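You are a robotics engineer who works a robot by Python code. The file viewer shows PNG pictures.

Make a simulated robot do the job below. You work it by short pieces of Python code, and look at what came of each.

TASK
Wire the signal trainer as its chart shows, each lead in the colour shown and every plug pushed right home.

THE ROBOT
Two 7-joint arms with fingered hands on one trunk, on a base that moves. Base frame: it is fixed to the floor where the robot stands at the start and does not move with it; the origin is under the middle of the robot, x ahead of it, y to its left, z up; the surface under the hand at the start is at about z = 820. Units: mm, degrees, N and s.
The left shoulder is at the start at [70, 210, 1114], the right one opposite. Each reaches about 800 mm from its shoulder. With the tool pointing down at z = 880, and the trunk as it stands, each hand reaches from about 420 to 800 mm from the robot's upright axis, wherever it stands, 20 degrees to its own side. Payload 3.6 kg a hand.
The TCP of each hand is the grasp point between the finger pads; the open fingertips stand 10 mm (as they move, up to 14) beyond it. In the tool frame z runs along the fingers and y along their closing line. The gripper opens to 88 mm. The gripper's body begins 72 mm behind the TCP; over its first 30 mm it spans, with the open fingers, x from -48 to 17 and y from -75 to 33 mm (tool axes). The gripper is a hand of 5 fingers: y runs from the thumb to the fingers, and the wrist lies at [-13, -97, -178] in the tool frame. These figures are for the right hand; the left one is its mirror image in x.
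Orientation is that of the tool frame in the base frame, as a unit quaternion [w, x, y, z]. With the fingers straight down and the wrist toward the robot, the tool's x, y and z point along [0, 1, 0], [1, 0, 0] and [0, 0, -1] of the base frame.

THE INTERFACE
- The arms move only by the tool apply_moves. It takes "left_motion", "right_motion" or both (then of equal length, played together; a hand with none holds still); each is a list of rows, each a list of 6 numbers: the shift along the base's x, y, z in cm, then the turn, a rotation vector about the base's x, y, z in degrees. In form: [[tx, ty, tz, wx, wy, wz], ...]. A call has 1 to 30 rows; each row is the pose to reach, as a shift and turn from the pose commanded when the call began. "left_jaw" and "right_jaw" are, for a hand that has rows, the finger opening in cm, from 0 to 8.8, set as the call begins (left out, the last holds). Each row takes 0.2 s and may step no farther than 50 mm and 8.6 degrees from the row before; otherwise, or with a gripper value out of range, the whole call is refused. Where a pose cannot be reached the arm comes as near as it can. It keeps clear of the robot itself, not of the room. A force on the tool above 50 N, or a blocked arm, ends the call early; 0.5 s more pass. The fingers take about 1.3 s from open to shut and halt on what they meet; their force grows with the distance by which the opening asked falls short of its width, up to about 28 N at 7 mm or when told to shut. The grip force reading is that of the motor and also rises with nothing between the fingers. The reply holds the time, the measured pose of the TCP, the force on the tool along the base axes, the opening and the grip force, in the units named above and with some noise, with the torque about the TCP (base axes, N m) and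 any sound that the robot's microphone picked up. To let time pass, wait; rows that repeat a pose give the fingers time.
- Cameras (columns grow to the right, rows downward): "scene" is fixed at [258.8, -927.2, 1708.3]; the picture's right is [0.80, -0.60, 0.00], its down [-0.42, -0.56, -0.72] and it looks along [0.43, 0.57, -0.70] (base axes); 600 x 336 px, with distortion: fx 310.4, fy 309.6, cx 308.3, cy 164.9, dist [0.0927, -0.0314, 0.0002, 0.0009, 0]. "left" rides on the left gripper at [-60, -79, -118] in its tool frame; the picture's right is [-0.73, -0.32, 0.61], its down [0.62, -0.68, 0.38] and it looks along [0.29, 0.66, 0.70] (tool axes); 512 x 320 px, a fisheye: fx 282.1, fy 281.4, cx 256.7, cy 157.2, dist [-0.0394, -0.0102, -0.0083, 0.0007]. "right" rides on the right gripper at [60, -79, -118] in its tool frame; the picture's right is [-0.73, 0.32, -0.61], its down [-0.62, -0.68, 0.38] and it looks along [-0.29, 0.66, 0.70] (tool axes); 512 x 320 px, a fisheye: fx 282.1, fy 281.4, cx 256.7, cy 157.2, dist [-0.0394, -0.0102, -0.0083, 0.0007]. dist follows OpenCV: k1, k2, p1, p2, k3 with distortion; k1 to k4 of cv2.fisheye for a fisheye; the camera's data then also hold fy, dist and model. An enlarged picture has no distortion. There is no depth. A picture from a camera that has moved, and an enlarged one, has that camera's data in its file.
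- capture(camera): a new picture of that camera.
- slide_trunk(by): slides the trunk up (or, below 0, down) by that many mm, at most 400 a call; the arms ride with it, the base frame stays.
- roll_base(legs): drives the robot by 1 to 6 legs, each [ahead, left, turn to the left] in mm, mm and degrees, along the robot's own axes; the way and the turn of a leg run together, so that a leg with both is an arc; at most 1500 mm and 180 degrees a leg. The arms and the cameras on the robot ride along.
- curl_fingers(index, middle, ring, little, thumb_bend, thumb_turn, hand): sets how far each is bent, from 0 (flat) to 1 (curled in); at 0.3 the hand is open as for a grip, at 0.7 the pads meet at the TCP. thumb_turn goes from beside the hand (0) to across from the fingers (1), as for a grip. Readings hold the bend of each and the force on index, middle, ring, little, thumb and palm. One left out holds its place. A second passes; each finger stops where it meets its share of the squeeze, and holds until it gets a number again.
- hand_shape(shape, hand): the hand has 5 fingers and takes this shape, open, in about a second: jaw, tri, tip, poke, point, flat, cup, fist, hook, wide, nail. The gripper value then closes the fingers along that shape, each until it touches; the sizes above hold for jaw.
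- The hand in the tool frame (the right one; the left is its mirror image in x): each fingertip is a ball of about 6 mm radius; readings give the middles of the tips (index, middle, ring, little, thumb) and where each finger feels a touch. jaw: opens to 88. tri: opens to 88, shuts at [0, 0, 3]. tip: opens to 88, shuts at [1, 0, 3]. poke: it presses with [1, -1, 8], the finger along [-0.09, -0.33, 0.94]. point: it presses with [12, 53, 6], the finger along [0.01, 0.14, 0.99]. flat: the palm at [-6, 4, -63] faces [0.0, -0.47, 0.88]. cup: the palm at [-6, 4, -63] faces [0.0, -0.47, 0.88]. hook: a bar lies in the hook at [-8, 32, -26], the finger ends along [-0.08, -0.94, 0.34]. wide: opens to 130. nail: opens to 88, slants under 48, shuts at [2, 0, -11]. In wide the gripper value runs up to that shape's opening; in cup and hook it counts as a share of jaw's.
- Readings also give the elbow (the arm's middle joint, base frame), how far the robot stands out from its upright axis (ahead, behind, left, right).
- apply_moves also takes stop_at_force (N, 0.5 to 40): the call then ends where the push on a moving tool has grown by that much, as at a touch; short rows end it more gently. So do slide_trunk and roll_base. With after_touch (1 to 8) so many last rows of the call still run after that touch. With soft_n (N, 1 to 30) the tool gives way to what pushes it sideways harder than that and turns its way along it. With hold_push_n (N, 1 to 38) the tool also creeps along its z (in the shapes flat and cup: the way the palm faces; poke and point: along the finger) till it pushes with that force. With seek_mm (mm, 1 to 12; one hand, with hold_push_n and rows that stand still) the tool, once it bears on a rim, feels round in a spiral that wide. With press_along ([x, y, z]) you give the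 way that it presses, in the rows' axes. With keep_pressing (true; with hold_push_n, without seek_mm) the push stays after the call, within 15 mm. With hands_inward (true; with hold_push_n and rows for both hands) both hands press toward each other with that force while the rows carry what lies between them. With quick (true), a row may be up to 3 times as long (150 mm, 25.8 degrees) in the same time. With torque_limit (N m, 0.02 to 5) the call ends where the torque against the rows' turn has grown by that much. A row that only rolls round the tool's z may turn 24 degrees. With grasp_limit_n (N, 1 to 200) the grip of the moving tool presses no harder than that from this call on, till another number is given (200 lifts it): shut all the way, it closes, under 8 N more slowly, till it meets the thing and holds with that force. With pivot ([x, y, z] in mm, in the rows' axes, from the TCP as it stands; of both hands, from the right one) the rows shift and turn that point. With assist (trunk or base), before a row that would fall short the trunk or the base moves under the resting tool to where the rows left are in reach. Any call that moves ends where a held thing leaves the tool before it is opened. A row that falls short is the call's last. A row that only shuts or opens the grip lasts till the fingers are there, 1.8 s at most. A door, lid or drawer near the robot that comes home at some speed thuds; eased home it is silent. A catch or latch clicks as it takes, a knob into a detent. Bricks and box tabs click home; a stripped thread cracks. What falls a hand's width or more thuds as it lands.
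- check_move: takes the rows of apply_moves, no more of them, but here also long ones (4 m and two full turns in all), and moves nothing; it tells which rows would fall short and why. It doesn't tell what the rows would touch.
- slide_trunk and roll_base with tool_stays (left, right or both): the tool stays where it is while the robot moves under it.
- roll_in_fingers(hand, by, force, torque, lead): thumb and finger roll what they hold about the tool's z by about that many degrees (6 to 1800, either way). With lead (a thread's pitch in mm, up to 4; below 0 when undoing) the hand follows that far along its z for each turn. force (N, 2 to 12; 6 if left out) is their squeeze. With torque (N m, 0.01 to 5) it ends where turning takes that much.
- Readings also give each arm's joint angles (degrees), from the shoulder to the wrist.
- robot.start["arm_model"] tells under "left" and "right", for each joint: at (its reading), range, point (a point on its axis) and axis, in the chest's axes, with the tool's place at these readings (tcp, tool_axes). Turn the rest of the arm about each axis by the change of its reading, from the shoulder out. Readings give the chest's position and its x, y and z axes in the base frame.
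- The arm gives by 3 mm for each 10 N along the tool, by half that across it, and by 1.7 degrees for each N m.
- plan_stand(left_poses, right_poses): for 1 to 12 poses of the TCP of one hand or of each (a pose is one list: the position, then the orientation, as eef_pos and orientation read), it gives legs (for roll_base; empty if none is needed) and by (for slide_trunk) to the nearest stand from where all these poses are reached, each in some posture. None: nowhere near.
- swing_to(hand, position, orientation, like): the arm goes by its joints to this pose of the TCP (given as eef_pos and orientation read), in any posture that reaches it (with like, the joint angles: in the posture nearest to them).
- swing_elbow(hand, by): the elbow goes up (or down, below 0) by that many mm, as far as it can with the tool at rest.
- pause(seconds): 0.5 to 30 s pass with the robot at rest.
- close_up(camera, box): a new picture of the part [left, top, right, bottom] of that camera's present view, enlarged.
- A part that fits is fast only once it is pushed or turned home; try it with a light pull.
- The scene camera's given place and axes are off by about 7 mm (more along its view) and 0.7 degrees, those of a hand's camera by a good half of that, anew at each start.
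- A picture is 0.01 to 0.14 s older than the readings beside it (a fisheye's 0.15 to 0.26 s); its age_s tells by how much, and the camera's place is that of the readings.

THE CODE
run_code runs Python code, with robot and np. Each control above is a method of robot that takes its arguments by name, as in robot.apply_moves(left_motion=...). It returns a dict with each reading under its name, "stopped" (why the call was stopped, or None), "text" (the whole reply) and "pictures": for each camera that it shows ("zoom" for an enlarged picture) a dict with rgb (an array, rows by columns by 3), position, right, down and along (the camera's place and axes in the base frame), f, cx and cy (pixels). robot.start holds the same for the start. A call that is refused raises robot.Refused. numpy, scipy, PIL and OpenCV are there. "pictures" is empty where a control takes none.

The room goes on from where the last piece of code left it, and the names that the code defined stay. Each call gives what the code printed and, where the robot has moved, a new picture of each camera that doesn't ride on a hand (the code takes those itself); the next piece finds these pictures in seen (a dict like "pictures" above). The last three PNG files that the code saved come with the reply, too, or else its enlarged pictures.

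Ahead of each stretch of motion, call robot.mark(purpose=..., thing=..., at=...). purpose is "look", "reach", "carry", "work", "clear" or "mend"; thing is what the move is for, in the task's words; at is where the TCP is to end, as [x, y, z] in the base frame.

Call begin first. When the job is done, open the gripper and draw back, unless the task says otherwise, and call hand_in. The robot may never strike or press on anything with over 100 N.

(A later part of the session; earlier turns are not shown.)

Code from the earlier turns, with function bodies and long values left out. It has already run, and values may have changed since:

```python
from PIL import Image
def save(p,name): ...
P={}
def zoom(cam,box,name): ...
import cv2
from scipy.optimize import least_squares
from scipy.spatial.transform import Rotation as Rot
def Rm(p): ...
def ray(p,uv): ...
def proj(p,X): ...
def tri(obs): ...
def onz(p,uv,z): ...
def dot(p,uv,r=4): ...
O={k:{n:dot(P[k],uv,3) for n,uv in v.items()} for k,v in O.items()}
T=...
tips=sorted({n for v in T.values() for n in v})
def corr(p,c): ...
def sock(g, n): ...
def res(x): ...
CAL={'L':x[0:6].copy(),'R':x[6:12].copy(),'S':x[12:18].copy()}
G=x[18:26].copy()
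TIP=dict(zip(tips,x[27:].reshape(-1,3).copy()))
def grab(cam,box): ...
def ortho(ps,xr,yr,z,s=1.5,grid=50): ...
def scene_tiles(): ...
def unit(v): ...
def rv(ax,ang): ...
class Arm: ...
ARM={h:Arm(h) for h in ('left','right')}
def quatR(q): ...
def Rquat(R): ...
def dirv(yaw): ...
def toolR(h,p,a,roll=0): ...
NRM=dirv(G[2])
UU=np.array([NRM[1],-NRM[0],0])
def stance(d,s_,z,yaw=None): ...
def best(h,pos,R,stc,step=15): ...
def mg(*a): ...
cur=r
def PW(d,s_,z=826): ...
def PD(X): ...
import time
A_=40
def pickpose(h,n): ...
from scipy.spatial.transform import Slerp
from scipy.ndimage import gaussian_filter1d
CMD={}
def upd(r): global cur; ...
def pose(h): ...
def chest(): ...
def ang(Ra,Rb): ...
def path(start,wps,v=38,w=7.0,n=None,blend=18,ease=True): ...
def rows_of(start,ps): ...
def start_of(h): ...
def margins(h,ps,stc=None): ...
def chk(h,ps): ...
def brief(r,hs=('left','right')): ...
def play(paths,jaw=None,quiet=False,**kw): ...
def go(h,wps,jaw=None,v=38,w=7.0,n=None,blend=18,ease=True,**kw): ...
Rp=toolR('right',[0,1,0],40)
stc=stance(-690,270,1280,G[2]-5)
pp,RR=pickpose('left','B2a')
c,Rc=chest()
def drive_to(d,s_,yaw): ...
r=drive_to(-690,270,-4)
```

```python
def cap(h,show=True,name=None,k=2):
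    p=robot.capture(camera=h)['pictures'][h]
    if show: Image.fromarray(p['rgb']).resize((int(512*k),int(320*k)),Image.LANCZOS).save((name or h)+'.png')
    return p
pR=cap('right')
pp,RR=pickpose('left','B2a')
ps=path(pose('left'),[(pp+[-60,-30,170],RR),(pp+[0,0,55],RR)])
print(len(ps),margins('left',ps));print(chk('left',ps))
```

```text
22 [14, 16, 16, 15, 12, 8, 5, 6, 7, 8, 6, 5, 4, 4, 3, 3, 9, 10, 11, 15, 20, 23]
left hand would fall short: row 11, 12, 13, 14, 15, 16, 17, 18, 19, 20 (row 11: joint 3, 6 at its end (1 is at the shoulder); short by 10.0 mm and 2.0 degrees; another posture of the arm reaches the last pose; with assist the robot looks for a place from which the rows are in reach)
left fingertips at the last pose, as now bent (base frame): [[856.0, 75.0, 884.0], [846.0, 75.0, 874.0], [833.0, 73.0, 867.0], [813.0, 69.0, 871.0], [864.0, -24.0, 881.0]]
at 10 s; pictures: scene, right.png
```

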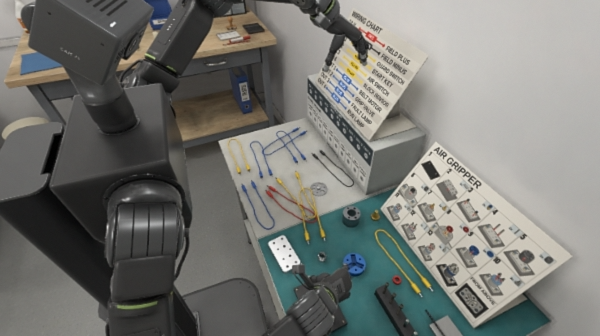

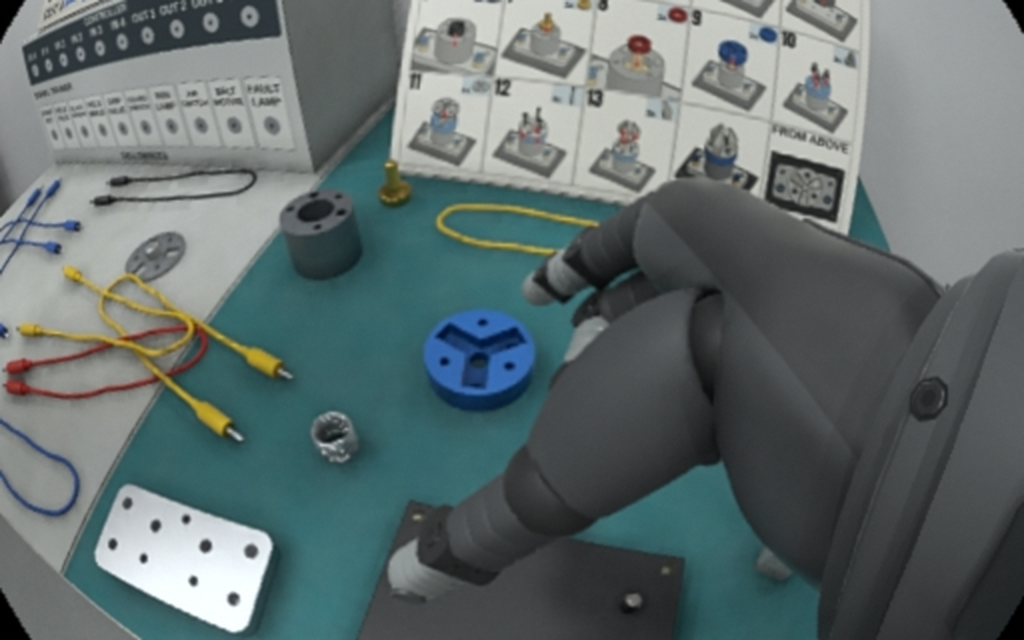

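```python
# coarse hand model (right hand), x y z r
HM=np.array([[0,18,4,6],[0,-18,4,6],[4,27,-12,7],[8,30,-35,8],[10,25,-62,10],[0,-25,-20,8],[3,-32,-60,14],[-8,10,-20,7],[-9,29,-22,7],[-22,6,-27,7],[-23,24,-27,7],[-32,4,-34,7],[-34,20,-35,7],[-38,20,-62,10],[-34,-10,-80,14],[-13,-45,-108,38],[63,-86,-125,16],[52,-81,-134,14],[74,-91,-116,14],[-13,-97,-178,68]],float)
def hand_pts(h,p,R):
    Q=HM[:,:3]*([1,1,1] if h=='right' else [-1,1,1]);return p+Q@R.T
def clear(h,p,R):
    X=np.array([PD(a) for a in hand_pts(h,p,R)]);r=HM[:,3]
    tb=X[:,2]-r-819.5
    dd=np.maximum(-X[:,0],0);ds=np.maximum(abs(X[:,1])-265,0);dz=np.maximum(X[:,2]-1045,0);pn=np.sqrt(dd**2+ds**2+dz**2)-r
    ch=np.where((X[:,2]>1045)&(abs(X[:,1])<260),((X[:,2]-1049)*0.464-(X[:,0]-5)*0.886)-r,999)
    return round(tb[2:].min()),round(min(pn.min(),ch.min()))
def swing_sim(h,q1,n=12):
    q0=np.array(cur[h+'_joint angles']);c,Rc=chest()
    for t in np.linspace(0,1,n):
        p,R,pts=ARM[h].fk(q0+(q1-q0)*t);print(PD(c+Rc@p).round(0),clear(h,c+Rc@p,Rc@R),'elbow',pts[3].round(0))
def iks(h,p,R,step=10):
    c,Rc=chest();return ARM[h].ik(Rc.T@(p-c),Rc.T@R,step)
w1=pp+[-70,-20,150]
so=[a for a in iks('left',w1,RR) if a[1][5]<0 and a[2][1]>170];b=max(so,key=lambda a:a[0]);print(b)
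swing_sim('left',b[1])
```

```text
(np.float64(6.788955731883377), array([ 16.05,  -5.79,  30.01, 107.41, -44.13, -74.21,  87.84]), array([ 177.11,  194.61, -287.32]), array([ 403.05,  343.27, -175.51]))
[-132.  252. 1360.] (545, 241) elbow [281. 319. 194.]
[-126.  306. 1348.] (536, 316) elbow [315. 304. 159.]
[-124.  352. 1347.] (534, 327) elbow [341. 289. 118.]
[-119.  383. 1358.] (540, 346) elbow [360. 276.  71.]
[-105.  392. 1374.] (553, 358) elbow [370. 264.  21.]
[ -79.  374. 1387.] (562, 326) elbow [371. 253. -31.]
[ -41.  325. 1382.] (542, 197) elbow [362. 242. -83.]
[  -3.  250. 1349.] (501, 126) elbow [ 344.  232. -135.]
[  21.  152. 1282.] (440, 75) elbow [ 315.  223. -183.]
[  12.   43. 1185.] (345, 41) elbow [ 277.  214. -226.]
[ -46.  -66. 1076.] (242, 44) elbow [ 231.  204. -261.]
[-156. -163.  976.] (154, 142) elbow [ 177.  195. -287.]
at 10 s; pictures: none, as the robot has not moved
```

```python
for w1,yw in ((PW(-230,-150,980),-25),(PW(-220,-170,950),-10)):
    R1=toolR('left',dirv(yw),40)
    so=[a for a in iks('left',w1,R1) if a[1][5]<0 and a[2][1]>170];b=max(so,key=lambda a:a[0]);print(b)
    swing_sim('left',b[1],9)
for mid,yw in ((PW(-230,50,1050),-70),(PW(-250,-50,1000),-60)):
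    ps=path(pose('left'),[(mid,toolR('left',dirv(yw),40)),(pp+[0,0,55],RR)]);print(len(ps),margins('left',ps),chk('left',ps)[:250])
```

```text
(np.float64(16.696124216942053), array([ -45.51,  127.53,  -18.46,  127.3 ,    0.99,  -61.13, -147.74]), array([214.6 , 460.25, 106.32]), array([ 269.71,  386.53, -171.49]))
[-132.  252. 1360.] (545, 241) elbow [281. 319. 194.]
[ -94.  182. 1245.] (428, 153) elbow [309. 379.  92.]
[ -87.   84. 1127.] (305, 93) elbow [282. 432.  -0.]
[-120.  -37. 1028.] (199, 77) elbow [218. 475. -55.]
[-181. -160.  980.] (139, 139) elbow [144. 504. -59.]
[-235. -255.  990.] (141, 212) elbow [ 94. 518. -17.]
[-248. -289. 1027.] (172, 233) elbow [ 90. 515.  46.]
[-229. -250. 1034.] (185, 209) elbow [136. 496.  97.]
[-230. -150.  980.] (158, 217) elbow [215. 460. 106.]
(np.float64(14.361772367694059), array([ -1.22,  -3.63,  36.23, 120.05, -17.31, -66.64,  71.18]), array([  85.08,  208.8 , -307.48]), array([ 302.25,  373.82, -201.38]))
[-132.  252. 1360.] (545, 241) elbow [281. 319. 194.]
[-141.  333. 1325.] (513, 307) elbow [330. 300. 135.]
[-153.  392. 1319.] (506, 328) elbow [361. 282.  62.]
[-146.  410. 1333.] (514, 337) elbow [370. 267. -18.]
[-108.  375. 1340.] (513, 299) elbow [ 355.  254. -100.]
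[ -52.  285. 1304.] (457, 147) elbow [ 317.  243. -177.]
[ -22.  148. 1207.] (364, 77) elbow [ 257.  232. -242.]
[ -69.  -14. 1070.] (231, 56) elbow [ 177.  221. -288.]
[-220. -170.  950.] (129, 211) elbow [  85.  209. -307.]
23 [16, 19, 15, 13, 16, 11, 6, 2, 0, 0, 2, 4, 8, 12, 15, 12, 13, 15, 17, 19, 21, 22, 23] every row is in reach
left fingertips at the last pose, as now bent (base frame): [[856.0, 75.0, 884.0], [846.0, 75.0, 874.0], [833.0, 73.0, 867.0], [813.0, 69.0, 871.0], [864.0, -24.0, 881.0]]
24 [16, 19, 15, 10, 13, 12, 7, 4, 2, 1, 2, 4, 7, 10, 14, 18, 21, 17, 18, 20, 21, 22, 23, 23] every row is in reach
left fingertips at the last pose, as now bent (base frame): [[856.0, 75.0, 884.0], [846.0, 75.0, 874.0], [833.0, 73.0, 867.0], [813.0, 69.0, 871.0], [864.0, -24.0, 881.0]]
at 10 s; pictures: scene
```

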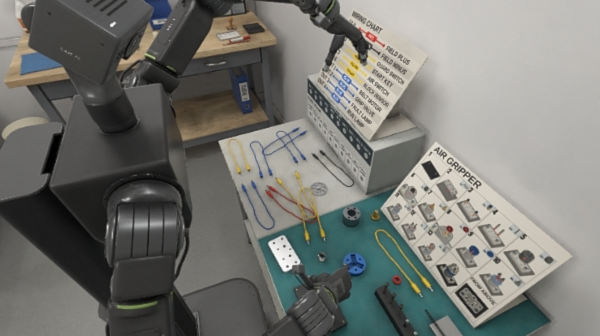

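```python
def pdir(yaw_rel,pitch=0): return dirv(G[2]+yaw_rel)*np.cos(np.radians(pitch))+np.array([0,0,np.sin(np.radians(pitch))])
for pitch in (0,20,40):
    print(pitch,[[mg('left',PW(-190,-80,1290),toolR('left',pdir(y,pitch),40,ro),chest()) for y in (0,-30,-60)] for ro in (0,30)])
Rins=toolR('left',NRM,40,30)
W=[(PW(-250,-50,1000),toolR('left',dirv(-60),40)),(pp+[0,0,55],RR),(pp,RR),(pp+[0,0,100],RR),(PW(-190,-80,1290),toolR('left',pdir(-20,30),40,20)),(PW(-180,40,1130),toolR('left',pdir(-20,15),40,25)),(sock(G,'B9')-NRM*50,Rins),(sock(G,'B9')-NRM*14,Rins)]
print(margins('left',W),[clear('left',*w) for w in W]);print(chk('left',W))
```

```text
0 [[3, 14, 25], [18, 22, 20]]
20 [[4, 6, 23], [10, 23, 28]]
40 [[-1, 2, 22], [1, 18, 31]]
[9, 23, 24, 16, 8, 2, 18, 21] [(178, 220), (59, 66), (4, 66), (104, 67), (437, 265), (287, 180), (41, 42), (41, 6)]
left hand would fall short: row 7 (row 7: joint 6, 7 at its end (1 is at the shoulder); short by 232.0 mm and 19.0 degrees; another posture of the arm reaches the last pose; with assist the robot looks for a place from which the rows are in reach)
left fingertips at the last pose, as now bent (base frame): [[866.0, -361.0, 853.0], [855.0, -363.0, 844.0], [842.0, -364.0, 838.0], [822.0, -359.0, 842.0], [845.0, -445.0, 900.0]]
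at 10 s; pictures: scene
```

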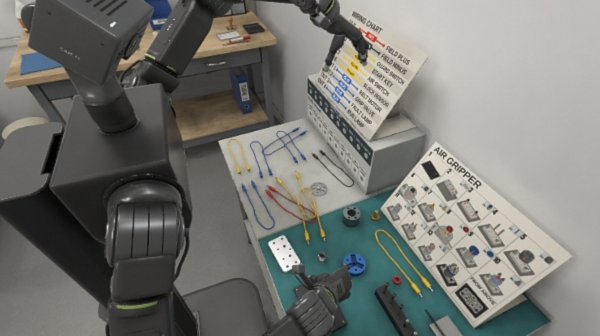

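```python
def low(h,p,R,stc=None,step=10):
    c,Rc=stc or chest();sg=1 if h=='left' else -1
    so=[a for a in ARM[h].ik(Rc.T@(p-c),Rc.T@R,step) if a[1][5]<5 and sg*a[2][1]>185 and a[1][1]<70 and abs(a[1][2])<90]
    return max(so,key=lambda a:a[0]) if so else None
def lm(*a,**k):
    b=low(*a,**k);return int(b[0]) if b else -1
for z in (1000,1100,1200,1290):
  for pitch in (0,20,40,60):
    print(z,pitch,[[lm('left',PW(-190,-80,z),toolR('left',pdir(y,pitch),40,ro),step=15) for y in (10,-20,-50)] for ro in (0,30,60)])
for ro in (15,30,45,60):print(ro,[lm('left',sock(G,n)-NRM*30,toolR('left',NRM,40,ro)) for n in ('B9','B8','B7','B6','B4','B2','T8','T6','T4','T2')])
```

```text
1000 0 [[-1, 7, 22], [-1, 14, 24], [19, 20, -1]]
1000 20 [[9, 16, 28], [10, 23, 37], [22, 33, 7]]
1000 40 [[21, 24, 37], [19, 29, 38], [27, 38, 12]]
1000 60 [[4, 36, 39], [28, 37, 25], [36, 25, -1]]
1100 0 [[-1, -1, 15], [-1, -1, -1], [0, 5, -1]]
1100 20 [[-1, 5, 18], [0, 14, 29], [13, 29, 1]]
1100 40 [[10, 9, 23], [5, 17, 33], [14, 35, 7]]
1100 60 [[7, 18, 31], [14, 25, 31], [22, 30, 6]]
1200 0 [[-1, -1, -1], [-1, -1, -1], [-1, -1, -1]]
1200 20 [[-1, 0, 14], [-1, 13, 13], [10, 14, -1]]
1200 40 [[1, 0, 16], [-1, 10, 32], [7, 27, 4]]
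1200 60 [[7, 5, 20], [2, 14, 29], [11, 32, 10]]
1290 0 [[-1, -1, -1], [-1, -1, -1], [-1, -1, -1]]
1290 20 [[-1, -1, 17], [-1, -1, -1], [-1, -1, -1]]
1290 40 [[-1, -1, 15], [-1, 11, 23], [7, 26, -1]]
1290 60 [[1, -1, 15], [-1, 10, 33], [6, 28, 11]]
15 [-1, 1, 5, 10, 19, 24, -1, -1, 4, 17]
30 [4, 6, 9, 11, 20, 30, -1, 4, 12, 25]
45 [12, 13, 16, 18, 28, 44, 2, 10, 19, 32]
60 [20, 21, 23, 26, 39, 45, 9, 16, 28, 39]
at 10 s; pictures: none, as the robot has not moved
```

```python
def dp(h,ps,stc=None,step=12,jump=28,q0=None,show=1):
    c,Rc=stc or chest();sg=1 if h=='left' else -1;L=[]
    for p,R in ps:
        so=[a for a in ARM[h].ik(Rc.T@(p-c),Rc.T@R,step) if sg*a[2][1]>170 and a[2][2]+c[2]>940]
        if not so: print('no ik',len(L));return None
        L.append((np.array([a[0] for a in so]),np.array([a[1] for a in so])))
    V=L[0][0].copy();S=L[0][0].copy();B=[]
    if q0 is not None: V=np.where(np.abs(L[0][1]-q0).max(1)<jump*1.3,99.,-99.)
    for i in range(1,len(L)):
        D=np.abs(L[i][1][:,None]-L[i-1][1][None]).max(2);Mx=np.where(D<jump,V[None]+1e-3*S[None]-1e-3*D,-99);k=Mx.argmax(1);B.append(k)
        V=np.where(Mx.max(1)>-50,np.minimum(V[k],L[i][0]),-99);S=S[k]+L[i][0]
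    outs=[]
    for j in np.argsort(-V-1e-3*S):
        if V[j]<0: break
        if any(np.abs(L[-1][1][j]-o[1][-1]).max()<90 for o in outs): continue
        idx=[j]
        for k in B[::-1]: idx.append(k[idx[-1]])
        outs.append((V[j],np.array([L[i][1][j_] for i,j_ in enumerate(idx[::-1])])))
    if show:
        for v_,Q in outs[:3]: print('margin',round(v_));print(Q[np.linspace(0,len(Q)-1,6).astype(int)].round(0))
    return outs
for ro,yh,ph in ((35,-40,10),(55,-30,40)):
    Rins=toolR('left',NRM,40,ro)
    W=[(pp+[0,0,80],toolR('left',dirv(0),40)),(PW(-190,-80,1290),toolR('left',pdir(yh,ph),40,30)),(PW(-180,40,1130),toolR('left',pdir(yh,ph/2),40,35)),(sock(G,'B9')-NRM*50,Rins)]
    print('==',ro,yh,ph);dp('left',path((pp,RR),W,v=30,w=5))
```

```text
== 35 -40 10
margin 3
[[ 34.  48. -57.  67.   6. -71. 161.]
 [ 10.  77. -19. 111.  33. -70. 139.]
 [ 34. 109. -28. 116.  99. -49. 103.]
 [  8. 102.  -8. 125.  90. -46. 116.]
 [ 55.  58. -70. 117.  40. -69. 159.]
 [ 40.  17. -57.  77.  12. -76. 167.]]
== 55 -30 40
margin 7
[[ 20.   7.  24.  67. -45. -55. 114.]
 [ -6.  68.  -2. 113.  20. -65. 143.]
 [-29.  62.  50. 127.  64. -54. 115.]
 [-27.  68.  37. 134.  64. -53. 124.]
 [ 18.  51. -27. 123.  33. -67. 149.]
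 [ 26.  12. -29.  80.  14. -66. 151.]]
at 10 s; pictures: none, as the robot has not moved
```

```python
import itertools
t0=time.time();res_=[]
for ro,(yh,ph,rh),sh in itertools.product((50,70),((-20,40,50),(-20,20,70),(0,40,80),(-50,50,20),(-60,20,0),(-30,70,20),(-80,40,-10)),(-100,)):
    Rins=toolR('left',NRM,40,ro);Rh=toolR('left',pdir(yh,ph),40,rh)
    W=[(PW(-170,sh,1280),Rh),(sock(G,'B9')-NRM*50,Rins)]
    o=dp('left',path((pp,RR),W,v=45,w=7),step=15,jump=36,show=0)
    if o: print(ro,yh,ph,rh,round(o[0][0]),o[0][1][0].round(0),o[0][1][len(o[0][1])//2].round(0),o[0][1][-1].round(0))
print(time.time()-t0)
```

```text
50 -20 40 50 11 [ 21.   1.  33.  72. -46. -51. 106.] [-29.  67.  49. 119.  90. -47. 112.] [ 30.  16. -39.  80.  14. -68. 158.]
50 -20 20 70 11 [  68.   52. -117.   71. -149.   63.    5.] [ 26. 107. -29. 104. -34.  44. -90.] [  77.   25. -118.   80. -136.   43.   29.]
50 0 40 80 13 [ 22.   1.  34.  71. -46. -51. 107.] [-32.  64.  52. 114. 108. -43. 113.] [ 30.  16. -39.  80.  14. -68. 158.]
50 -50 50 20 13 [ 17.   9.  21.  71. -40. -56. 114.] [-13.  56.  43. 112. 100. -49.  72.] [ 30.  16. -39.  80.  14. -68. 158.]
50 -60 20 0 10 [ 17.   9.  21.  72. -40. -56. 113.] [-19.  70.  44. 119.  80. -55.  79.] [ 30.  16. -39.  80.  14. -68. 158.]
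50 -30 70 20 12 [ 17.   9.  21.  71. -41. -55. 117.] [-19.  45.  37. 125.  57. -19. 109.] [ 30.  16. -39.  80.  14. -68. 158.]
50 -80 40 -10 13 [ 17.   9.  21.  70. -41. -55. 115.] [-24.  66.  45. 105. 125. -41.  31.] [ 30.  16. -39.  80.  14. -68. 158.]
70 -20 40 50 13 [ 21.   1.  33.  72. -46. -51. 106.] [-29.  67.  49. 118.  92. -47. 111.] [ 21.  10. -20.  79.  27. -58. 143.]
70 -20 20 70 11 [ 17.  34. -16.  71. -13. -70. 139.] [ 63.  98. -56. 103. 131. -52. 101.] [ 21.  10. -20.  79.  27. -58. 143.]
70 0 40 80 13 [ 22.   1.  34.  71. -46. -51. 107.] [-32.  64.  52. 114. 108. -43. 113.] [ 21.  10. -20.  79.  27. -58. 143.]
70 -50 50 20 21 [ 17.   9.  21.  71. -40. -56. 114.] [-13.  56.  42. 112. 101. -49.  72.] [ 21.  10. -20.  79.  27. -58. 143.]
70 -60 20 0 16 [ 17.   9.  21.  72. -40. -56. 113.] [-19.  70.  44. 118.  81. -55.  78.] [ 21.  10. -20.  79.  27. -58. 143.]
70 -30 70 20 15 [ 17.   9.  21.  71. -41. -55. 117.] [  1.  25.  41. 125.  66. -44.  84.] [ 21.  10. -20.  79.  27. -58. 143.]
70 -80 40 -10 22 [ 17.   9.  21.  70. -41. -55. 115.] [-24.  66.  42. 106. 125. -39.  34.] [ 21.  10. -20.  79.  27. -58. 143.]
10.233847618103027
at 10 s; pictures: none, as the robot has not moved
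```

```python
w1=PW(-290,-150,985);R1=toolR('left',pdir(-25,10),40,10)
b=low('left',w1,R1);print(b)
robot.mark(purpose='reach',thing='blue lead, first plug',at=pp.round(0).tolist())
upd(robot.hand_shape(shape='tip',hand='left'))
try:
    r=upd(robot.swing_to(hand='left',position=w1.tolist(),orientation=Rquat(R1),like=b[1].tolist()));brief(r,['left'])
except robot.Refused as e: print('refused',e)
CMD.clear()
Rins=toolR('left',NRM,40,65)
W=[(pp+[0,0,55],RR),(pp,RR),(pp+[0,0,70],RR),(PW(-170,-100,1280),toolR('left',pdir(-55,45),40,15)),(sock(G,'B9')-NRM*50,Rins),(sock(G,'B9')-NRM*14,Rins)]
print(chk('left',W)[:300])
```

```text
(np.float64(15.264518180450523), array([-28.35,  12.82,  47.12, 128.74,  40.72, -61.48,  61.65]), array([ -54.29,  299.93, -268.72]), array([ 185.22,  439.99, -175.63]))
t 15.1 stopped=None
 left pos [653.4, 14.9, 984.4] F [0.2, 1.1, -1.0] M [0.01, -0.01, -0.02] w 86.1 grip 0.2 q [-30.7, 15.1, 45.8, 128.9, 40.6, -59.5, 64.8]
every row is in reach
left fingertips at the last pose, as now bent (base frame): [[859.0, -387.0, 831.0], [828.0, -378.0, 889.0], [813.0, -379.0, 890.0], [801.0, -380.0, 890.0], [851.0, -427.0, 920.0]]
at 15 s; pictures: scene
```

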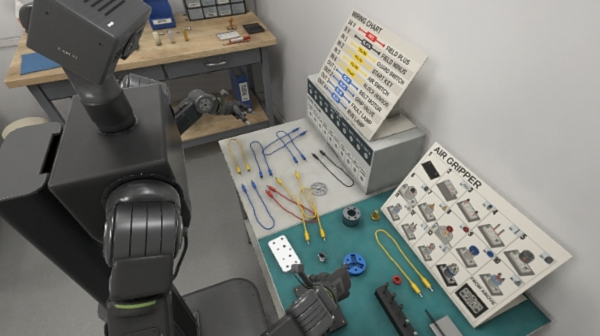

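```python
KEY={'left':'L','right':'R','scene':'S'}
def rawcam(cam): return robot.capture(camera=cam)['pictures'][cam]
def zoom_at(cam,raw,X,half=None):
    uv=proj(corr(raw,CAL[KEY[cam]]),X)[0];H,Wd=raw['rgb'].shape[:2]
    hw,hh=(50,27.5) if cam=='scene' else (42,42)
    if half: hw,hh=hw*half,hh*half
    if not(3<uv[0]<Wd-3 and 3<uv[1]<H-3) or (np.asarray(X)-raw['position'])@raw['along']<20: return None
    u=np.clip(uv[0],hw,Wd-hw);v=np.clip(uv[1],hh,H-hh)
    return grab(cam,[int(u-hw),int(v-hh),int(u+hw),int(v+hh)])
def rect(q,X,e1,e2,half,s):
    a=np.arange(-half*s,half*s+1)/s;A,B=np.meshgrid(a,a);W=X+A[...,None]*e1+B[...,None]*e2
    uv=proj(q,W.reshape(-1,3)).reshape(A.shape+(2,)).astype(np.float32)
    return cv2.remap(np.ascontiguousarray(q['rgb']),uv[...,0],uv[...,1],cv2.INTER_CUBIC,borderMode=cv2.BORDER_REPLICATE)
DN=np.array([0,0,-1.]);RING=9.0
def find_sock(p,cam,n,half=22):
    q=corr(p,CAL[KEY[cam]]);X=sock(G,n);s=5;im=rect(q,X,UU,DN,half,s);g=im.astype(np.float32).mean(2)
    a=np.arange(-12*s,12*s+1)/s;rr=np.hypot(*np.meshgrid(a,a))
    t=np.where(rr<2.1,.1,np.where(rr<RING,.7,.22)) if n[0]=='T' else np.where(rr<2.1,.1,np.where(rr<RING,.45,.78))
    m=cv2.matchTemplate(g,cv2.GaussianBlur(t.astype(np.float32),(0,0),2),cv2.TM_CCOEFF_NORMED);_,sc,_,(i,j)=cv2.minMaxLoc(m)
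    di=dj=0
    if 0<i<m.shape[1]-1 and 0<j<m.shape[0]-1:
        di=.5*(m[j,i-1]-m[j,i+1])/(m[j,i-1]-2*m[j,i]+m[j,i+1]);dj=.5*(m[j-1,i]-m[j+1,i])/(m[j-1,i]-2*m[j,i]+m[j+1,i])
    off=(np.array([i+di,j+dj])+12*s)/s-half
    cv2.drawMarker(im,(i+12*s,j+12*s),(255,0,0),cv2.MARKER_CROSS,6,1)
    return proj(q,X+UU*off[0]+DN*off[1])[0],sc,off,im
def nopic(p): return {k:v for k,v in p.items() if k!='rgb'}
VIEWS=[]
def survey(cam,names,thr=.85,store=True,show=None):
    raw=rawcam(cam);obs=[];ims=[];txt=[]
    for n in names:
        p=zoom_at(cam,raw,sock(G,n))
        if p is None: continue
        uv,sc,off,im=find_sock(p,cam,n);ims.append(cv2.resize(im,(110,110)));txt.append('%s %.2f(%.1f,%.1f)'%(n,sc,*off))
        if sc>thr: obs.append((nopic(p),n,uv))
    print(cam,' '.join(txt))
    if store and obs: VIEWS.append(dict(cam=cam,obs=obs))
    if show and ims:
        while len(ims)%10: ims.append(np.zeros_like(ims[0]))
        Image.fromarray(np.vstack([np.hstack(ims[i:i+10]) for i in range(0,len(ims),10)])).save(show)
    return obs
ALL=[a+str(i) for a in 'TB' for i in range(10)]
for c_ in ('left','right','scene'): survey(c_,ALL,show='sv_%s.png'%c_)
```

```text
left T0 0.84(0.3,1.3) T1 0.84(0.5,1.1) T2 0.84(0.6,0.9) T3 0.84(0.7,0.8) T4 0.84(0.8,0.7) T5 0.84(0.8,0.5) B0 0.89(0.8,1.1) B1 0.89(0.8,1.0) B2 0.89(0.8,0.8) B3 0.90(0.7,0.7) B4 0.90(0.8,0.5) B5 0.90(0.7,0.4) B6 0.91(0.6,0.2) B7 0.91(0.4,-0.0) B8 0.94(0.3,-0.2) B9 0.94(0.1,-0.4)
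right T0 0.86(-2.6,-2.0) T1 0.86(-2.0,-2.0) T2 0.86(-1.6,-2.0) T3 0.86(-1.1,-2.0) T4 0.86(-0.9,-2.2) T5 0.85(-0.5,-1.9) T6 0.83(-0.3,-1.8) T7 0.83(-0.0,-1.8) T8 0.84(0.1,-1.9) T9 0.83(0.2,-1.9) B0 0.92(-3.1,-1.3) B1 0.92(-2.6,-1.3) B2 0.92(-2.1,-1.4) B3 0.91(-1.8,-1.4) B4 0.90(-1.3,-1.5) B5 0.89(-0.9,-1.5) B6 0.89(-0.7,-1.4) B7 0.89(-0.5,-1.6) B8 0.89(-0.3,-1.7) B9 0.88(0.0,-1.7)
scene T0 0.86(-0.3,0.0) T1 0.82(0.4,-0.4) T2 0.82(0.4,-0.4) T3 0.83(0.4,-0.4) T4 0.84(0.3,-0.1) T5 0.84(0.2,-0.0) T6 0.84(0.3,-0.2) T7 0.84(0.3,-0.0) T8 0.84(0.3,-0.0) T9 0.83(0.4,-0.1) B0 0.92(0.2,-0.3) B1 0.90(0.2,0.1) B2 0.90(0.5,-0.3) B3 0.89(0.5,-0.3) B4 0.88(0.8,-0.6) B5 0.89(0.3,-0.1) B6 0.89(0.4,-0.0) B7 0.89(0.5,-0.2) B8 0.89(0.5,-0.1) B9 0.89(0.5,-0.1)
at 15 s; pictures: sv_left.png, sv_right.png, sv_scene.png
```

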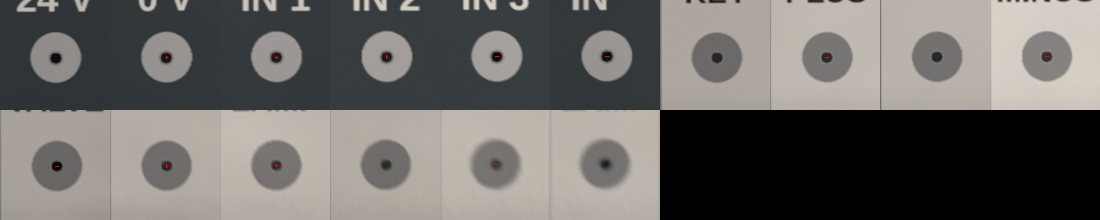

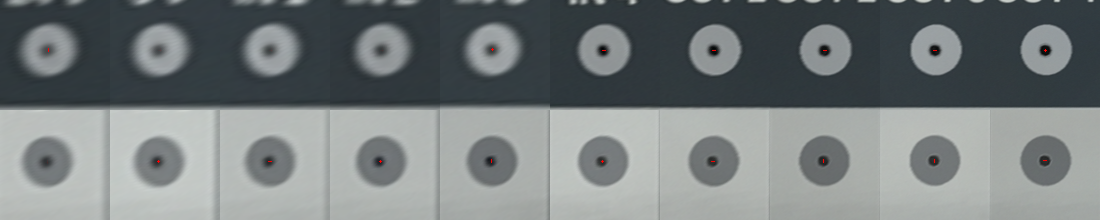

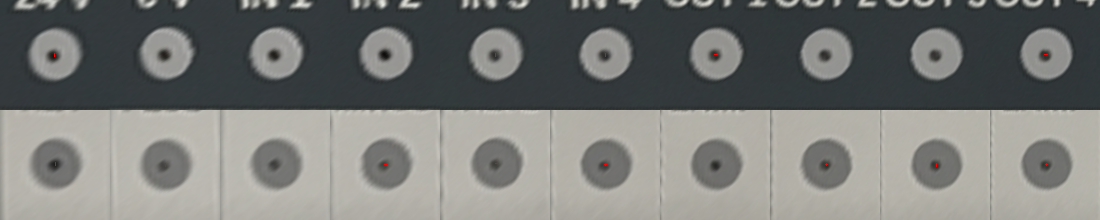

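```python
RING=10.0;VIEWS.clear()
import io,contextlib
with contextlib.redirect_stdout(io.StringIO()):
    for c_ in ('left','right','scene'): survey(c_,ALL,thr=.9)
print([(v['cam'],len(v['obs'])) for v in VIEWS])
ZT=826.
def bundle(show=True):
    global G,NRM,UU,ZT,TIP
    nv=len(VIEWS)+2;nt=len(tips)
    def res(x):
        C={'L':x[0:6],'R':x[6:12],'S':x[12:18]};g=np.r_[x[18:24],0,0];zt=x[24];X=x[25:25+3*nt].reshape(-1,3);E=x[25+3*nt:].reshape(-1,6)
        r=[C['L']/np.array([2.5]*3+[.25]*3),C['R']/np.array([2.5]*3+[.25]*3),C['S']/np.array([4,4,7]+[.45]*3),(X[:,2]-zt)/.6,(E/np.array([.4]*3+[.07]*3)).ravel()]
        e0={'L':E[0],'R':E[1],'S':0}
        for k,v in O.items():
            q=corr(nopic(P[k]),C[k[0]]+e0[k[0]]);r.append((proj(q,[sock(g,n) for n in v])-np.array(list(v.values()))).ravel()/0.8)
        for k,v in T.items():
            q=corr(nopic(P[k]),C[k[0]]+e0[k[0]]);r.append((proj(q,[X[tips.index(n)] for n in v])-np.array(list(v.values()))).ravel()/1.5)
        for i,V in enumerate(VIEWS):
            q=corr(V['obs'][0][0],C[KEY[V['cam']]]+(0 if V['cam']=='scene' else E[i+2]));M=np.array([q['right'],q['down'],q['along']]).T
            cc=(np.array([sock(g,n) for _,n,_ in V['obs']])-q['position'])@M
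            ob=np.array([[(uv[0]-p['cx'])/p['f'],(uv[1]-p['cy'])/p['f']] for p,_,uv in V['obs']]);f=np.array([p['f'] for p,_,_ in V['obs']])
            r.append(((cc[:,:2]/cc[:,2:]-ob)*f[:,None]).ravel()/0.6)
        return np.concatenate(r)
    x0=np.r_[CAL['L'],CAL['R'],CAL['S'],G[:6],ZT,np.array([TIP[n] for n in tips]).ravel(),np.zeros(6*nv)]
    s=least_squares(res,x0,loss='soft_l1',max_nfev=15);x=s.x
    CAL.update(L=x[0:6].copy(),R=x[6:12].copy(),S=x[12:18].copy());G=np.r_[x[18:24],0,0];ZT=x[24];TIP.update(zip(tips,x[25:25+3*nt].reshape(-1,3).copy()))
    NRM=dirv(G[2]);UU=np.array([NRM[1],-NRM[0],0]);sd=np.sqrt(np.diag(np.linalg.inv(s.jac.T@s.jac)))
    if show: print(x[:18].reshape(3,6),'\nG',x[18:25],'rms',np.sqrt(np.mean(s.fun**2)).round(2),'\nsd',sd[:6],sd[6:12],sd[18:25])
bundle();print(TIP['B2a'])
pp,RR=pickpose('left','B2a')
r=go('left',[(pp+[0,0,48],RR)],jaw=30)
print(cur['left_fingertips'])
pl=cap('left')
```

```text
[('left', 16), ('right', 20), ('scene', 20)]
[[ 1.48 -1.96  2.87  0.   -0.32 -0.19]
 [-0.91  3.01 -0.56 -0.37  0.44  0.02]
 [-3.48 -2.52 -5.43 -0.34 -0.66 -1.01]] 
G [ 910.09 -187.99  -10.89   49.87  990.11  875.16  825.85] rms 0.37 
sd [1.09 0.79 1.85 0.09 0.11 0.11] [1.51 1.16 1.94 0.1  0.09 0.09] [1.68 0.9  0.1  0.1  1.28 1.32 1.5 ]
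[888.14  25.86 825.79]
t 18.1 stopped=None
 left pos [858.9, 21.5, 874.7] F [0.6, -0.2, -0.4] M [0.0, -0.02, -0.06] w 29.2 grip 0.0 q [18.4, 12.2, 15.8, 74.1, -38.1, -65.6, 115.8]
 >left joints allow a turn about the tool's z of: [360.0, -180.0]
[[0.0, 21.1, 4.5], [7.8, -3.2, -39.2], [21.3, -6.3, -45.9], [29.6, -7.0, -52.3], [0.5, -21.6, 2.9]]
at 18 s; pictures: scene, left.png
```

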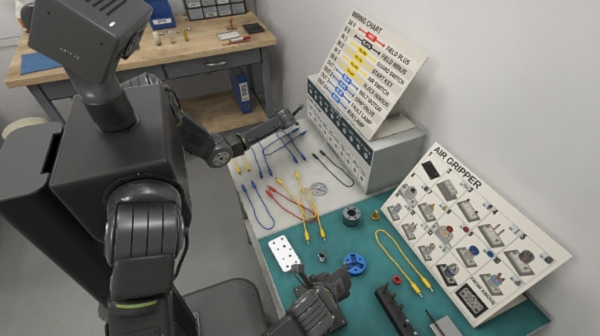

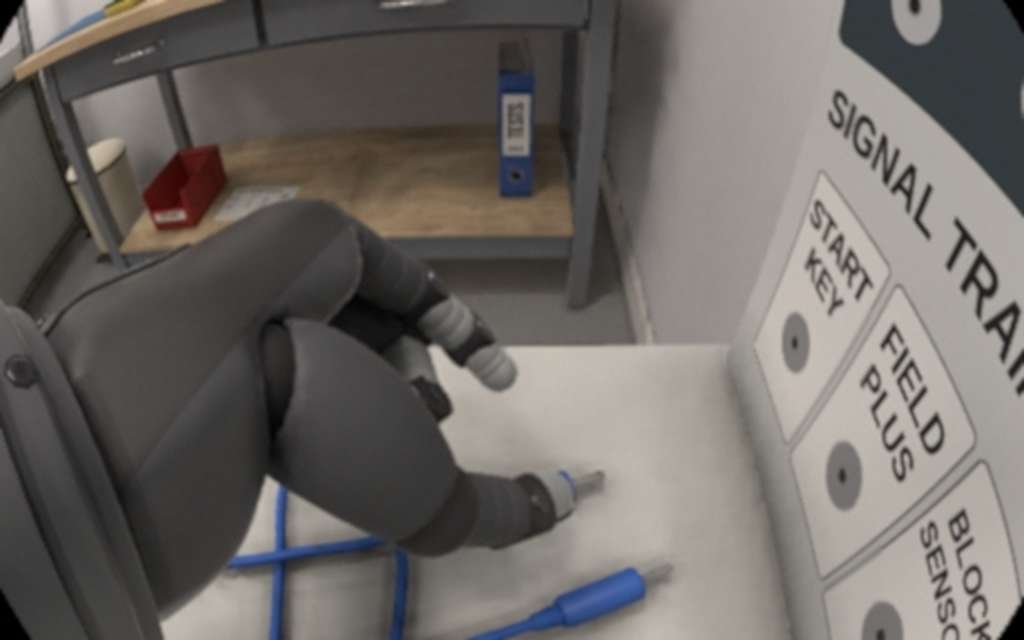

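```python
survey('left',['B0','B1','B2','T0','T1'],thr=.9)
bundle()
raw=rawcam('left')
def overlay(p,cam,pts,k=2,col=(255,0,0)):
    im=cv2.resize(p['rgb'],None,fx=k,fy=k,interpolation=cv2.INTER_CUBIC);q=corr(p,CAL[KEY[cam]])
    for uv in proj(q,pts): cv2.circle(im,tuple(int(round(a)) for a in (uv+.5)*k-.5),2,col,-1)
    return im
pt,Rt=pose('left')
pz=zoom_at('left',raw,TIP['B2b']-dirv(8)*26,1.4);P['plug']=pz
Image.fromarray(overlay(pz,'left',[TIP['B2b']-dirv(8)*a for a in (0,14,40,51)]+[TIP['B2a']])).save('z1.png')
pz=zoom_at('left',raw,pt+Rt@[0,-5,4],1.4);P['tips']=pz
Image.fromarray(overlay(pz,'left',[pt+Rt@t for t in cur['left_fingertips']]+[TIP['B2a']],1)).save('z2.png')
```

```text
left B0 0.99(1.3,-0.6) B1 0.98(1.4,-0.4) B2 0.99(1.4,-0.3)
[[ 1.75 -2.1   3.33 -0.   -0.31 -0.19]
 [-1.05  3.01 -0.49 -0.39  0.45  0.04]
 [-3.68 -2.48 -5.11 -0.35 -0.65 -0.99]] 
G [ 910.   -188.36  -10.92   49.84  990.1   875.23  825.87] rms 0.39 
sd [0.83 0.66 1.18 0.07 0.1  0.11] [1.49 1.09 1.44 0.1  0.09 0.09] [1.03 0.8  0.1  0.08 0.92 0.93 1.15]
at 18 s; pictures: z1.png, z2.png
```

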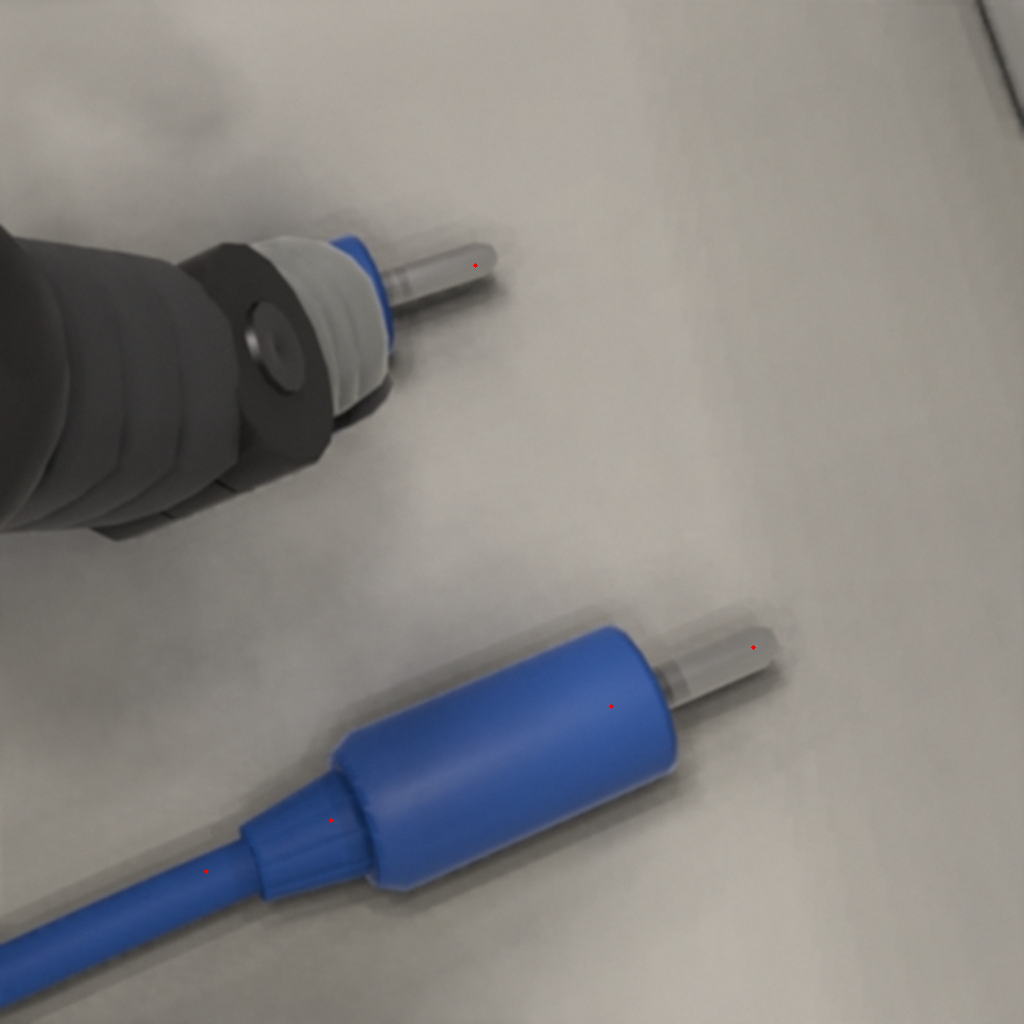

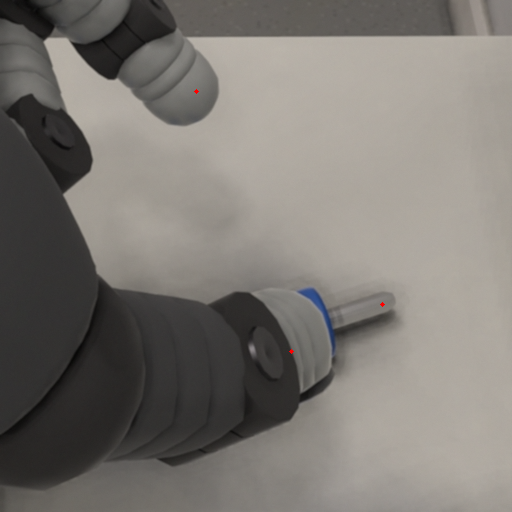

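```python
from scipy.ndimage import map_coordinates
DIM=dict(r=7.0,L=26.0,pin=14.0,rc0=5.0,rc1=3.0,Lc=10.5)
def score_img(rgb,col):
    a=cv2.GaussianBlur(rgb.astype(np.float32),(0,0),.7);R_,G_,B_=a[...,0],a[...,1],a[...,2]
    return {'B':B_-R_,'Y':(R_+G_)/2-B_,'R':R_-(G_+B_)/2,'K':-(R_+G_+B_)/3*.6}[col]
def frame(d):
    d=unit(d);e1=unit(np.cross([0,0,1.],d)) if abs(d[2])<.95 else unit(np.cross([1.,0,0],d));return np.array([d,e1,np.cross(d,e1)]).T
def contour(F,d,cam_pos,D=None,cone=True):
    # F: centre of the barrel's front face; returns points and tangents in the plug frame (axis, e1, e2), outward hints, kinds
    D=D or DIM;M=frame(d);c=M.T@(cam_pos-F);ph=np.arctan2(c[2],c[1]);dist=np.hypot(c[1],c[2]);out=[]
    def cp(l,r,a): return np.array([l,r*np.cos(a),r*np.sin(a)])
    for sg in (1,-1):
        a=ph+sg*np.arccos(D['r']/dist)
        for l in np.linspace(-1.5,-D['L']+2,12): out.append((cp(l,D['r'],a),np.array([1.,0,0]),cp(0,1,a),0))
        if cone:
            a=ph+sg*np.arccos(4/dist)
            for t in np.linspace(.45,.85,3): out.append((cp(-D['L']-D['Lc']*t,D['rc0']+(D['rc1']-D['rc0'])*t,a),cp(D['Lc'],D['rc0']-D['rc1'],a),cp(0,1,a),3))
    for t in np.radians([-60,-50,-40,-30,30,40,50,60]+([-20,-10,0,10,20] if c[0]<0 else [])):
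        a=ph+t+(np.pi if c[0]>0 else 0);out.append((cp(0,D['r']-.15,a),cp(0,1,a+np.pi/2),np.array([1.,0,0]),1))
    for t in np.radians([-66,-60,60,66]):
        a=ph+t+(np.pi if c[0]<-D['L'] else 0);out.append((cp(-D['L'],D['r']-.3,a),cp(0,1,a+np.pi/2),np.array([-1.,0,0]),2))
    return [np.array(z) for z in zip(*out)]
def edges(q,S,F,d,rad,col,D=None,mask=None):
    pts,tan,hint,kind=contour(F,d,np.array(q['position']),D);M=frame(d);X=F+pts@M.T;uv=proj(q,X)
    t=proj(q,X+.2*tan@M.T)-uv;nn=np.c_[t[:,1],-t[:,0]];nn/=np.linalg.norm(nn,axis=1)[:,None];nn*=np.sign(((proj(q,X+.2*hint@M.T)-uv)*nn).sum(1))[:,None]
    sc=q['f']/((F-q['position'])@q['along']);R_=max(rad*sc,2.5);ts=np.arange(-R_-1,R_+1.01,.25)
    sm=uv[:,None]+ts[None,:,None]*nn[:,None];pr=map_coordinates(S,[sm[...,1],sm[...,0]],order=1,mode='nearest');g=-(pr[:,8:]-pr[:,:-8])/2;tg=ts[4:-4]
    k=(g*np.exp(-.5*(tg/R_)**2)).argmax(1);i=np.arange(len(k));st=g[i,k]
    wv=np.clip(g-.6*st[:,None],0,None)*(abs(tg[None]-tg[k][:,None])<3);te=(wv*tg).sum(1)/(wv.sum(1)+1e-9)
    e=uv+te[:,None]*nn;H,W_=S.shape;ok=(st>3.5)&(e[:,0]>2)&(e[:,0]<W_-3)&(e[:,1]>2)&(e[:,1]<H-3)
    if mask is not None: ok&=mask(q,X)
    return pts[ok],e[ok],nn[ok],kind[ok]
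def fit_plug(views,F,d,col,prior=None,rads=(4,2.5,1.5,.8,.5),mask=None,free_dim=False):
    Ss=[score_img(q['rgb'],col) for q in views];F=np.array(F,float);d=unit(d);D=dict(DIM)
    for rad in rads:
        E=[edges(q,S,F,d,rad,col,D,mask) for q,S in zip(views,Ss)];M=frame(d)
        def un(x): Rr=Rot.from_rotvec(M@[0,x[3],x[4]]/20).as_matrix();return F+x[:3],Rr@M
        def f(x,rob=True):
            F2,M2=un(x);r=[]
            for q,(pts,e,nn,kind) in zip(views,E):
                if not len(pts): continue
                pp_=pts*([1+x[6]/D['L'],1+x[5]/D['r'],1+x[5]/D['r']] if free_dim else 1)
                rr=((proj(q,F2+pp_@M2.T)-e)*nn).sum(1)/np.where(kind>=2,1.5,.6)
                cs=max(1.5,rad*q['f']/np.linalg.norm(F-q['position'])*.4)
                r.append(np.sign(rr)*cs*np.sqrt(np.log1p((rr/cs)**2)) if rob else rr)
            if prior and rob: r.append(prior(F2,M2[:,0]))
            if rob: r.append(x/10)
            return np.concatenate(r) if r else np.zeros(0)
        s=least_squares(f,np.zeros(7 if free_dim else 5),max_nfev=25);F,M2=un(s.x);d=M2[:,0]
        if free_dim: D['r']+=s.x[5];D['L']+=s.x[6]
    rr=f(s.x,False)
    return F,d,dict(n=[len(e[0]) for e in E],inl=int((abs(rr)<2).sum()),med=round(float(np.median(abs(rr))),2) if len(rr) else 99,D=D,E=E,cov=np.linalg.inv(s.jac.T@s.jac))
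def draw_plug(q,F,d,info=None,i=0,extra=(),k=1,crop=None):
    im=cv2.resize(q['rgb'],None,fx=k,fy=k,interpolation=cv2.INTER_CUBIC) if k!=1 else q['rgb'].copy();M=frame(d)
    def mk(uv,c,r=1): cv2.circle(im,tuple(int(round(a)) for a in (np.array(uv)+.5)*k-.5),r,c,-1)
    for uv in proj(q,F+contour(F,d,np.array(q['position']),info['D'] if info else None)[0]@M.T): mk(uv,(255,0,255))
    for l in (7,DIM['pin']): mk(proj(q,F+d*l)[0],(255,0,0))
    for X in extra: mk(proj(q,X)[0],(0,255,0),2)
    if crop:
        c_=((proj(q,F-d*5)[0]+.5)*k).astype(int);h=crop//2;im=cv2.copyMakeBorder(im,h,h,h,h,cv2.BORDER_CONSTANT);c_=np.clip(c_,0,[im.shape[1]-crop,im.shape[0]-crop]);im=im[c_[1]:c_[1]+crop,c_[0]:c_[0]+crop]
    return im
def on_table(F,d): return np.array([(F[2]-ZT)/.15,d[2]/.01])
q=corr(P['plug'],CAL['L'])
F,d,info=fit_plug([q],TIP['B2b']-dirv(8)*12,dirv(8),'B',on_table,free_dim=True);print(F,d,{k:info[k] for k in('n','inl','med','D')})
print('pin tip',(onz(q,(778/2,641/2),ZT)-F)@d,'cone end',(onz(q,(252/2,866/2),ZT)-F)@d)
Image.fromarray(draw_plug(q,F,d,info,k=2,crop=800)).save('z1.png')
```

```text
[889.97 -15.47 825.87] [ 0.99  0.16 -0.01] {'n': [47], 'inl': 47, 'med': 0.35, 'D': {'r': np.float64(5.918475660980918), 'L': np.float64(26.438614113501558), 'pin': 14.0, 'rc0': 5.0, 'rc1': 3.0, 'Lc': 10.5}}
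pin tip 13.608004275901308 cone end -36.05762955092701
at 18 s; pictures: z1.png
```

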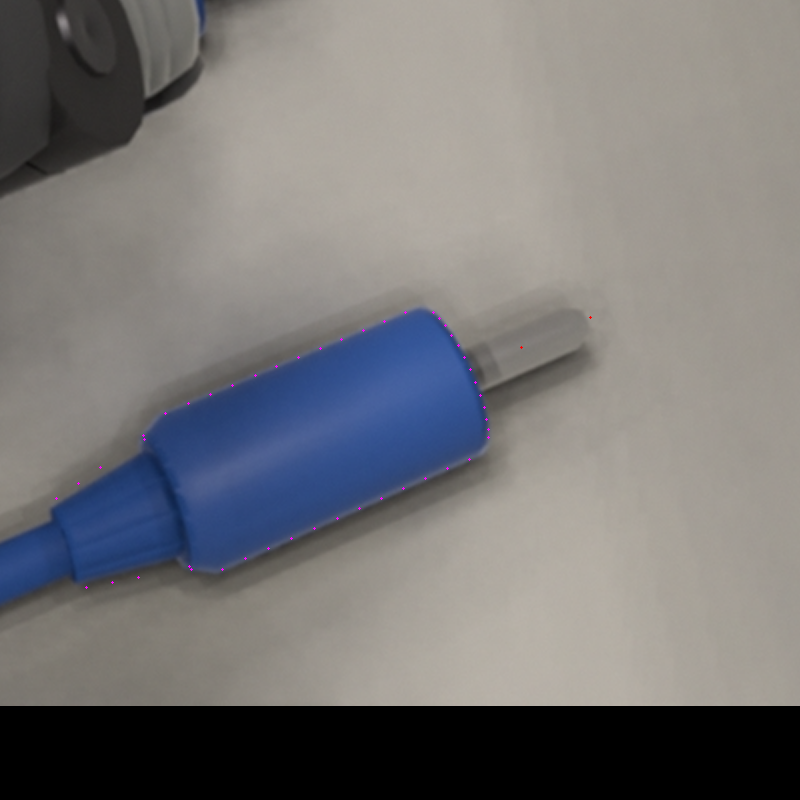

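```python
DIM.update(r=5.95,L=26.4,pin=13.7,rc0=4.3,rc1=2.6,Lc=10.)
PINCH=np.array([0.,0,3.6]);BACK=17.
def pick_pose(h,F,d,back=BACK):
    d=unit([d[0],d[1],0]);R=toolR(h,d,A_);return np.array([F[0],F[1],ZT])-d*back-R@PINCH,R
tipA=onz(q,(497/2,259/2),ZT);dA=dirv(7.5);FA=tipA-dA*13.7;print(tipA,TIP['B2a'])
pp,RR=pick_pose('left',FA,dA);print(pp)
r=go('left',[(pp+[0,0,7],RR)],v=20)
raw=rawcam('left');pz=zoom_at('left',raw,FA-dA*10,1.2);q=corr(pz,CAL['L'])
F,d,info=fit_plug([q],FA,dA,'B',on_table);print(F,np.degrees(np.arctan2(d[1],d[0])),FA,{k:info[k] for k in('n','inl','med')})
pt,Rt=pose('left')
Image.fromarray(draw_plug(q,F,d,info,extra=[pt+Rt@t for t in cur['left_fingertips']])).save('z1.png')
```

```text
[890.65  25.73 825.87] [888.2   25.64 825.79]
[857.92  21.42 828.63]
t 19.3 stopped=None
 left pos [857.1, 21.1, 835.7] F [-0.4, -0.2, 0.4] M [-0.01, 0.01, -0.01] w 29.2 grip 0.0 q [19.0, 11.7, 15.3, 65.9, -41.5, -60.2, 122.2]
 >left joints allow a turn about the tool's z of: [130.0, -170.0]
[876.91  23.93 825.69] 6.649118305530535 [877.06  23.94 825.87] {'n': [47], 'inl': 47, 'med': 0.57}
at 19 s; pictures: scene, z1.png
```

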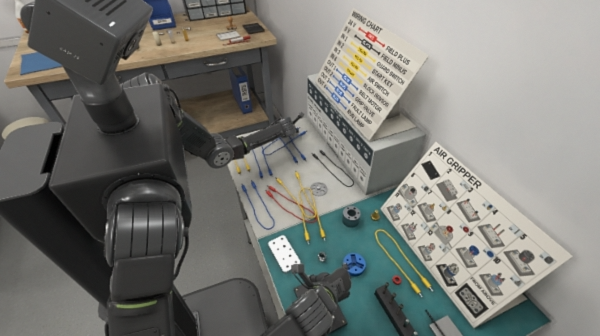

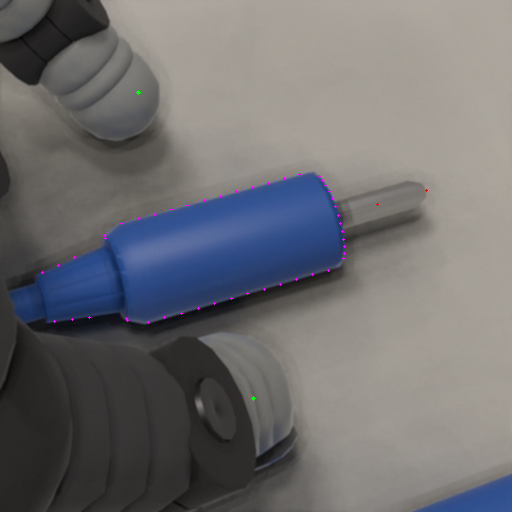

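```python
p0,R0=start_of('left')
r=play({'left':[(p0+[0.5,0.2,-z],R0) for z in (3,5,7,8.5,10,11.5)]},stop_at_force=2.5)
print(r['text'][-600:])
```

```text
resync left 5.2 0.1
t 20.9 stopped=stopped in row 6 (left hand): the force on the tool changed by as much as was asked; the commanded pose now lies on the row's line, as far along as the tool got
 left pos [859.0, 21.1, 829.3] F [0.9, 0.3, 1.2] M [-0.04, 0.01, 0.0] w 28.8 grip 0.2 q [19.6, 11.9, 15.3, 64.0, -42.0, -59.3, 123.1]
 >left_touch: [-, -, -, -, [4.2, -23.0, 9.9]]
 >left joints allow a turn about the tool's z of: [130.0, -170.0]
 >stopped in row 6 (left hand): the force on the tool changed by as much as was asked; the commanded pose now lies on the row's line, as far along as the tool got
9.9, 1.2]]
right_joint angles: [-21.5, 39.6, 11.4, 126.0, 66.4, -56.2, 24.0]
right_elbow: [100.3, -729.3, 1053.7]
left joints allow a turn about the tool's z of: [130.0, -170.0]
trunk travel left (down, up): [-816.0, 124.0]
robot x, y, heading: [192.7, -329.8, -15.2]
stands out: [568.0, 267.0, 549.0, 483.0]
chest position: [197.8, -331.1, 1280.3]
chest axes: [[0.9649, -0.2625, -0.0016], [0.2625, 0.9649, 0.0003], [0.0015, -0.0007, 1.0]]
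stopped in row 6 (left hand): the force on the tool changed by as much as was asked; the commanded pose now lies on the row's line, as far along as the tool got
at 21 s; pictures: scene
```

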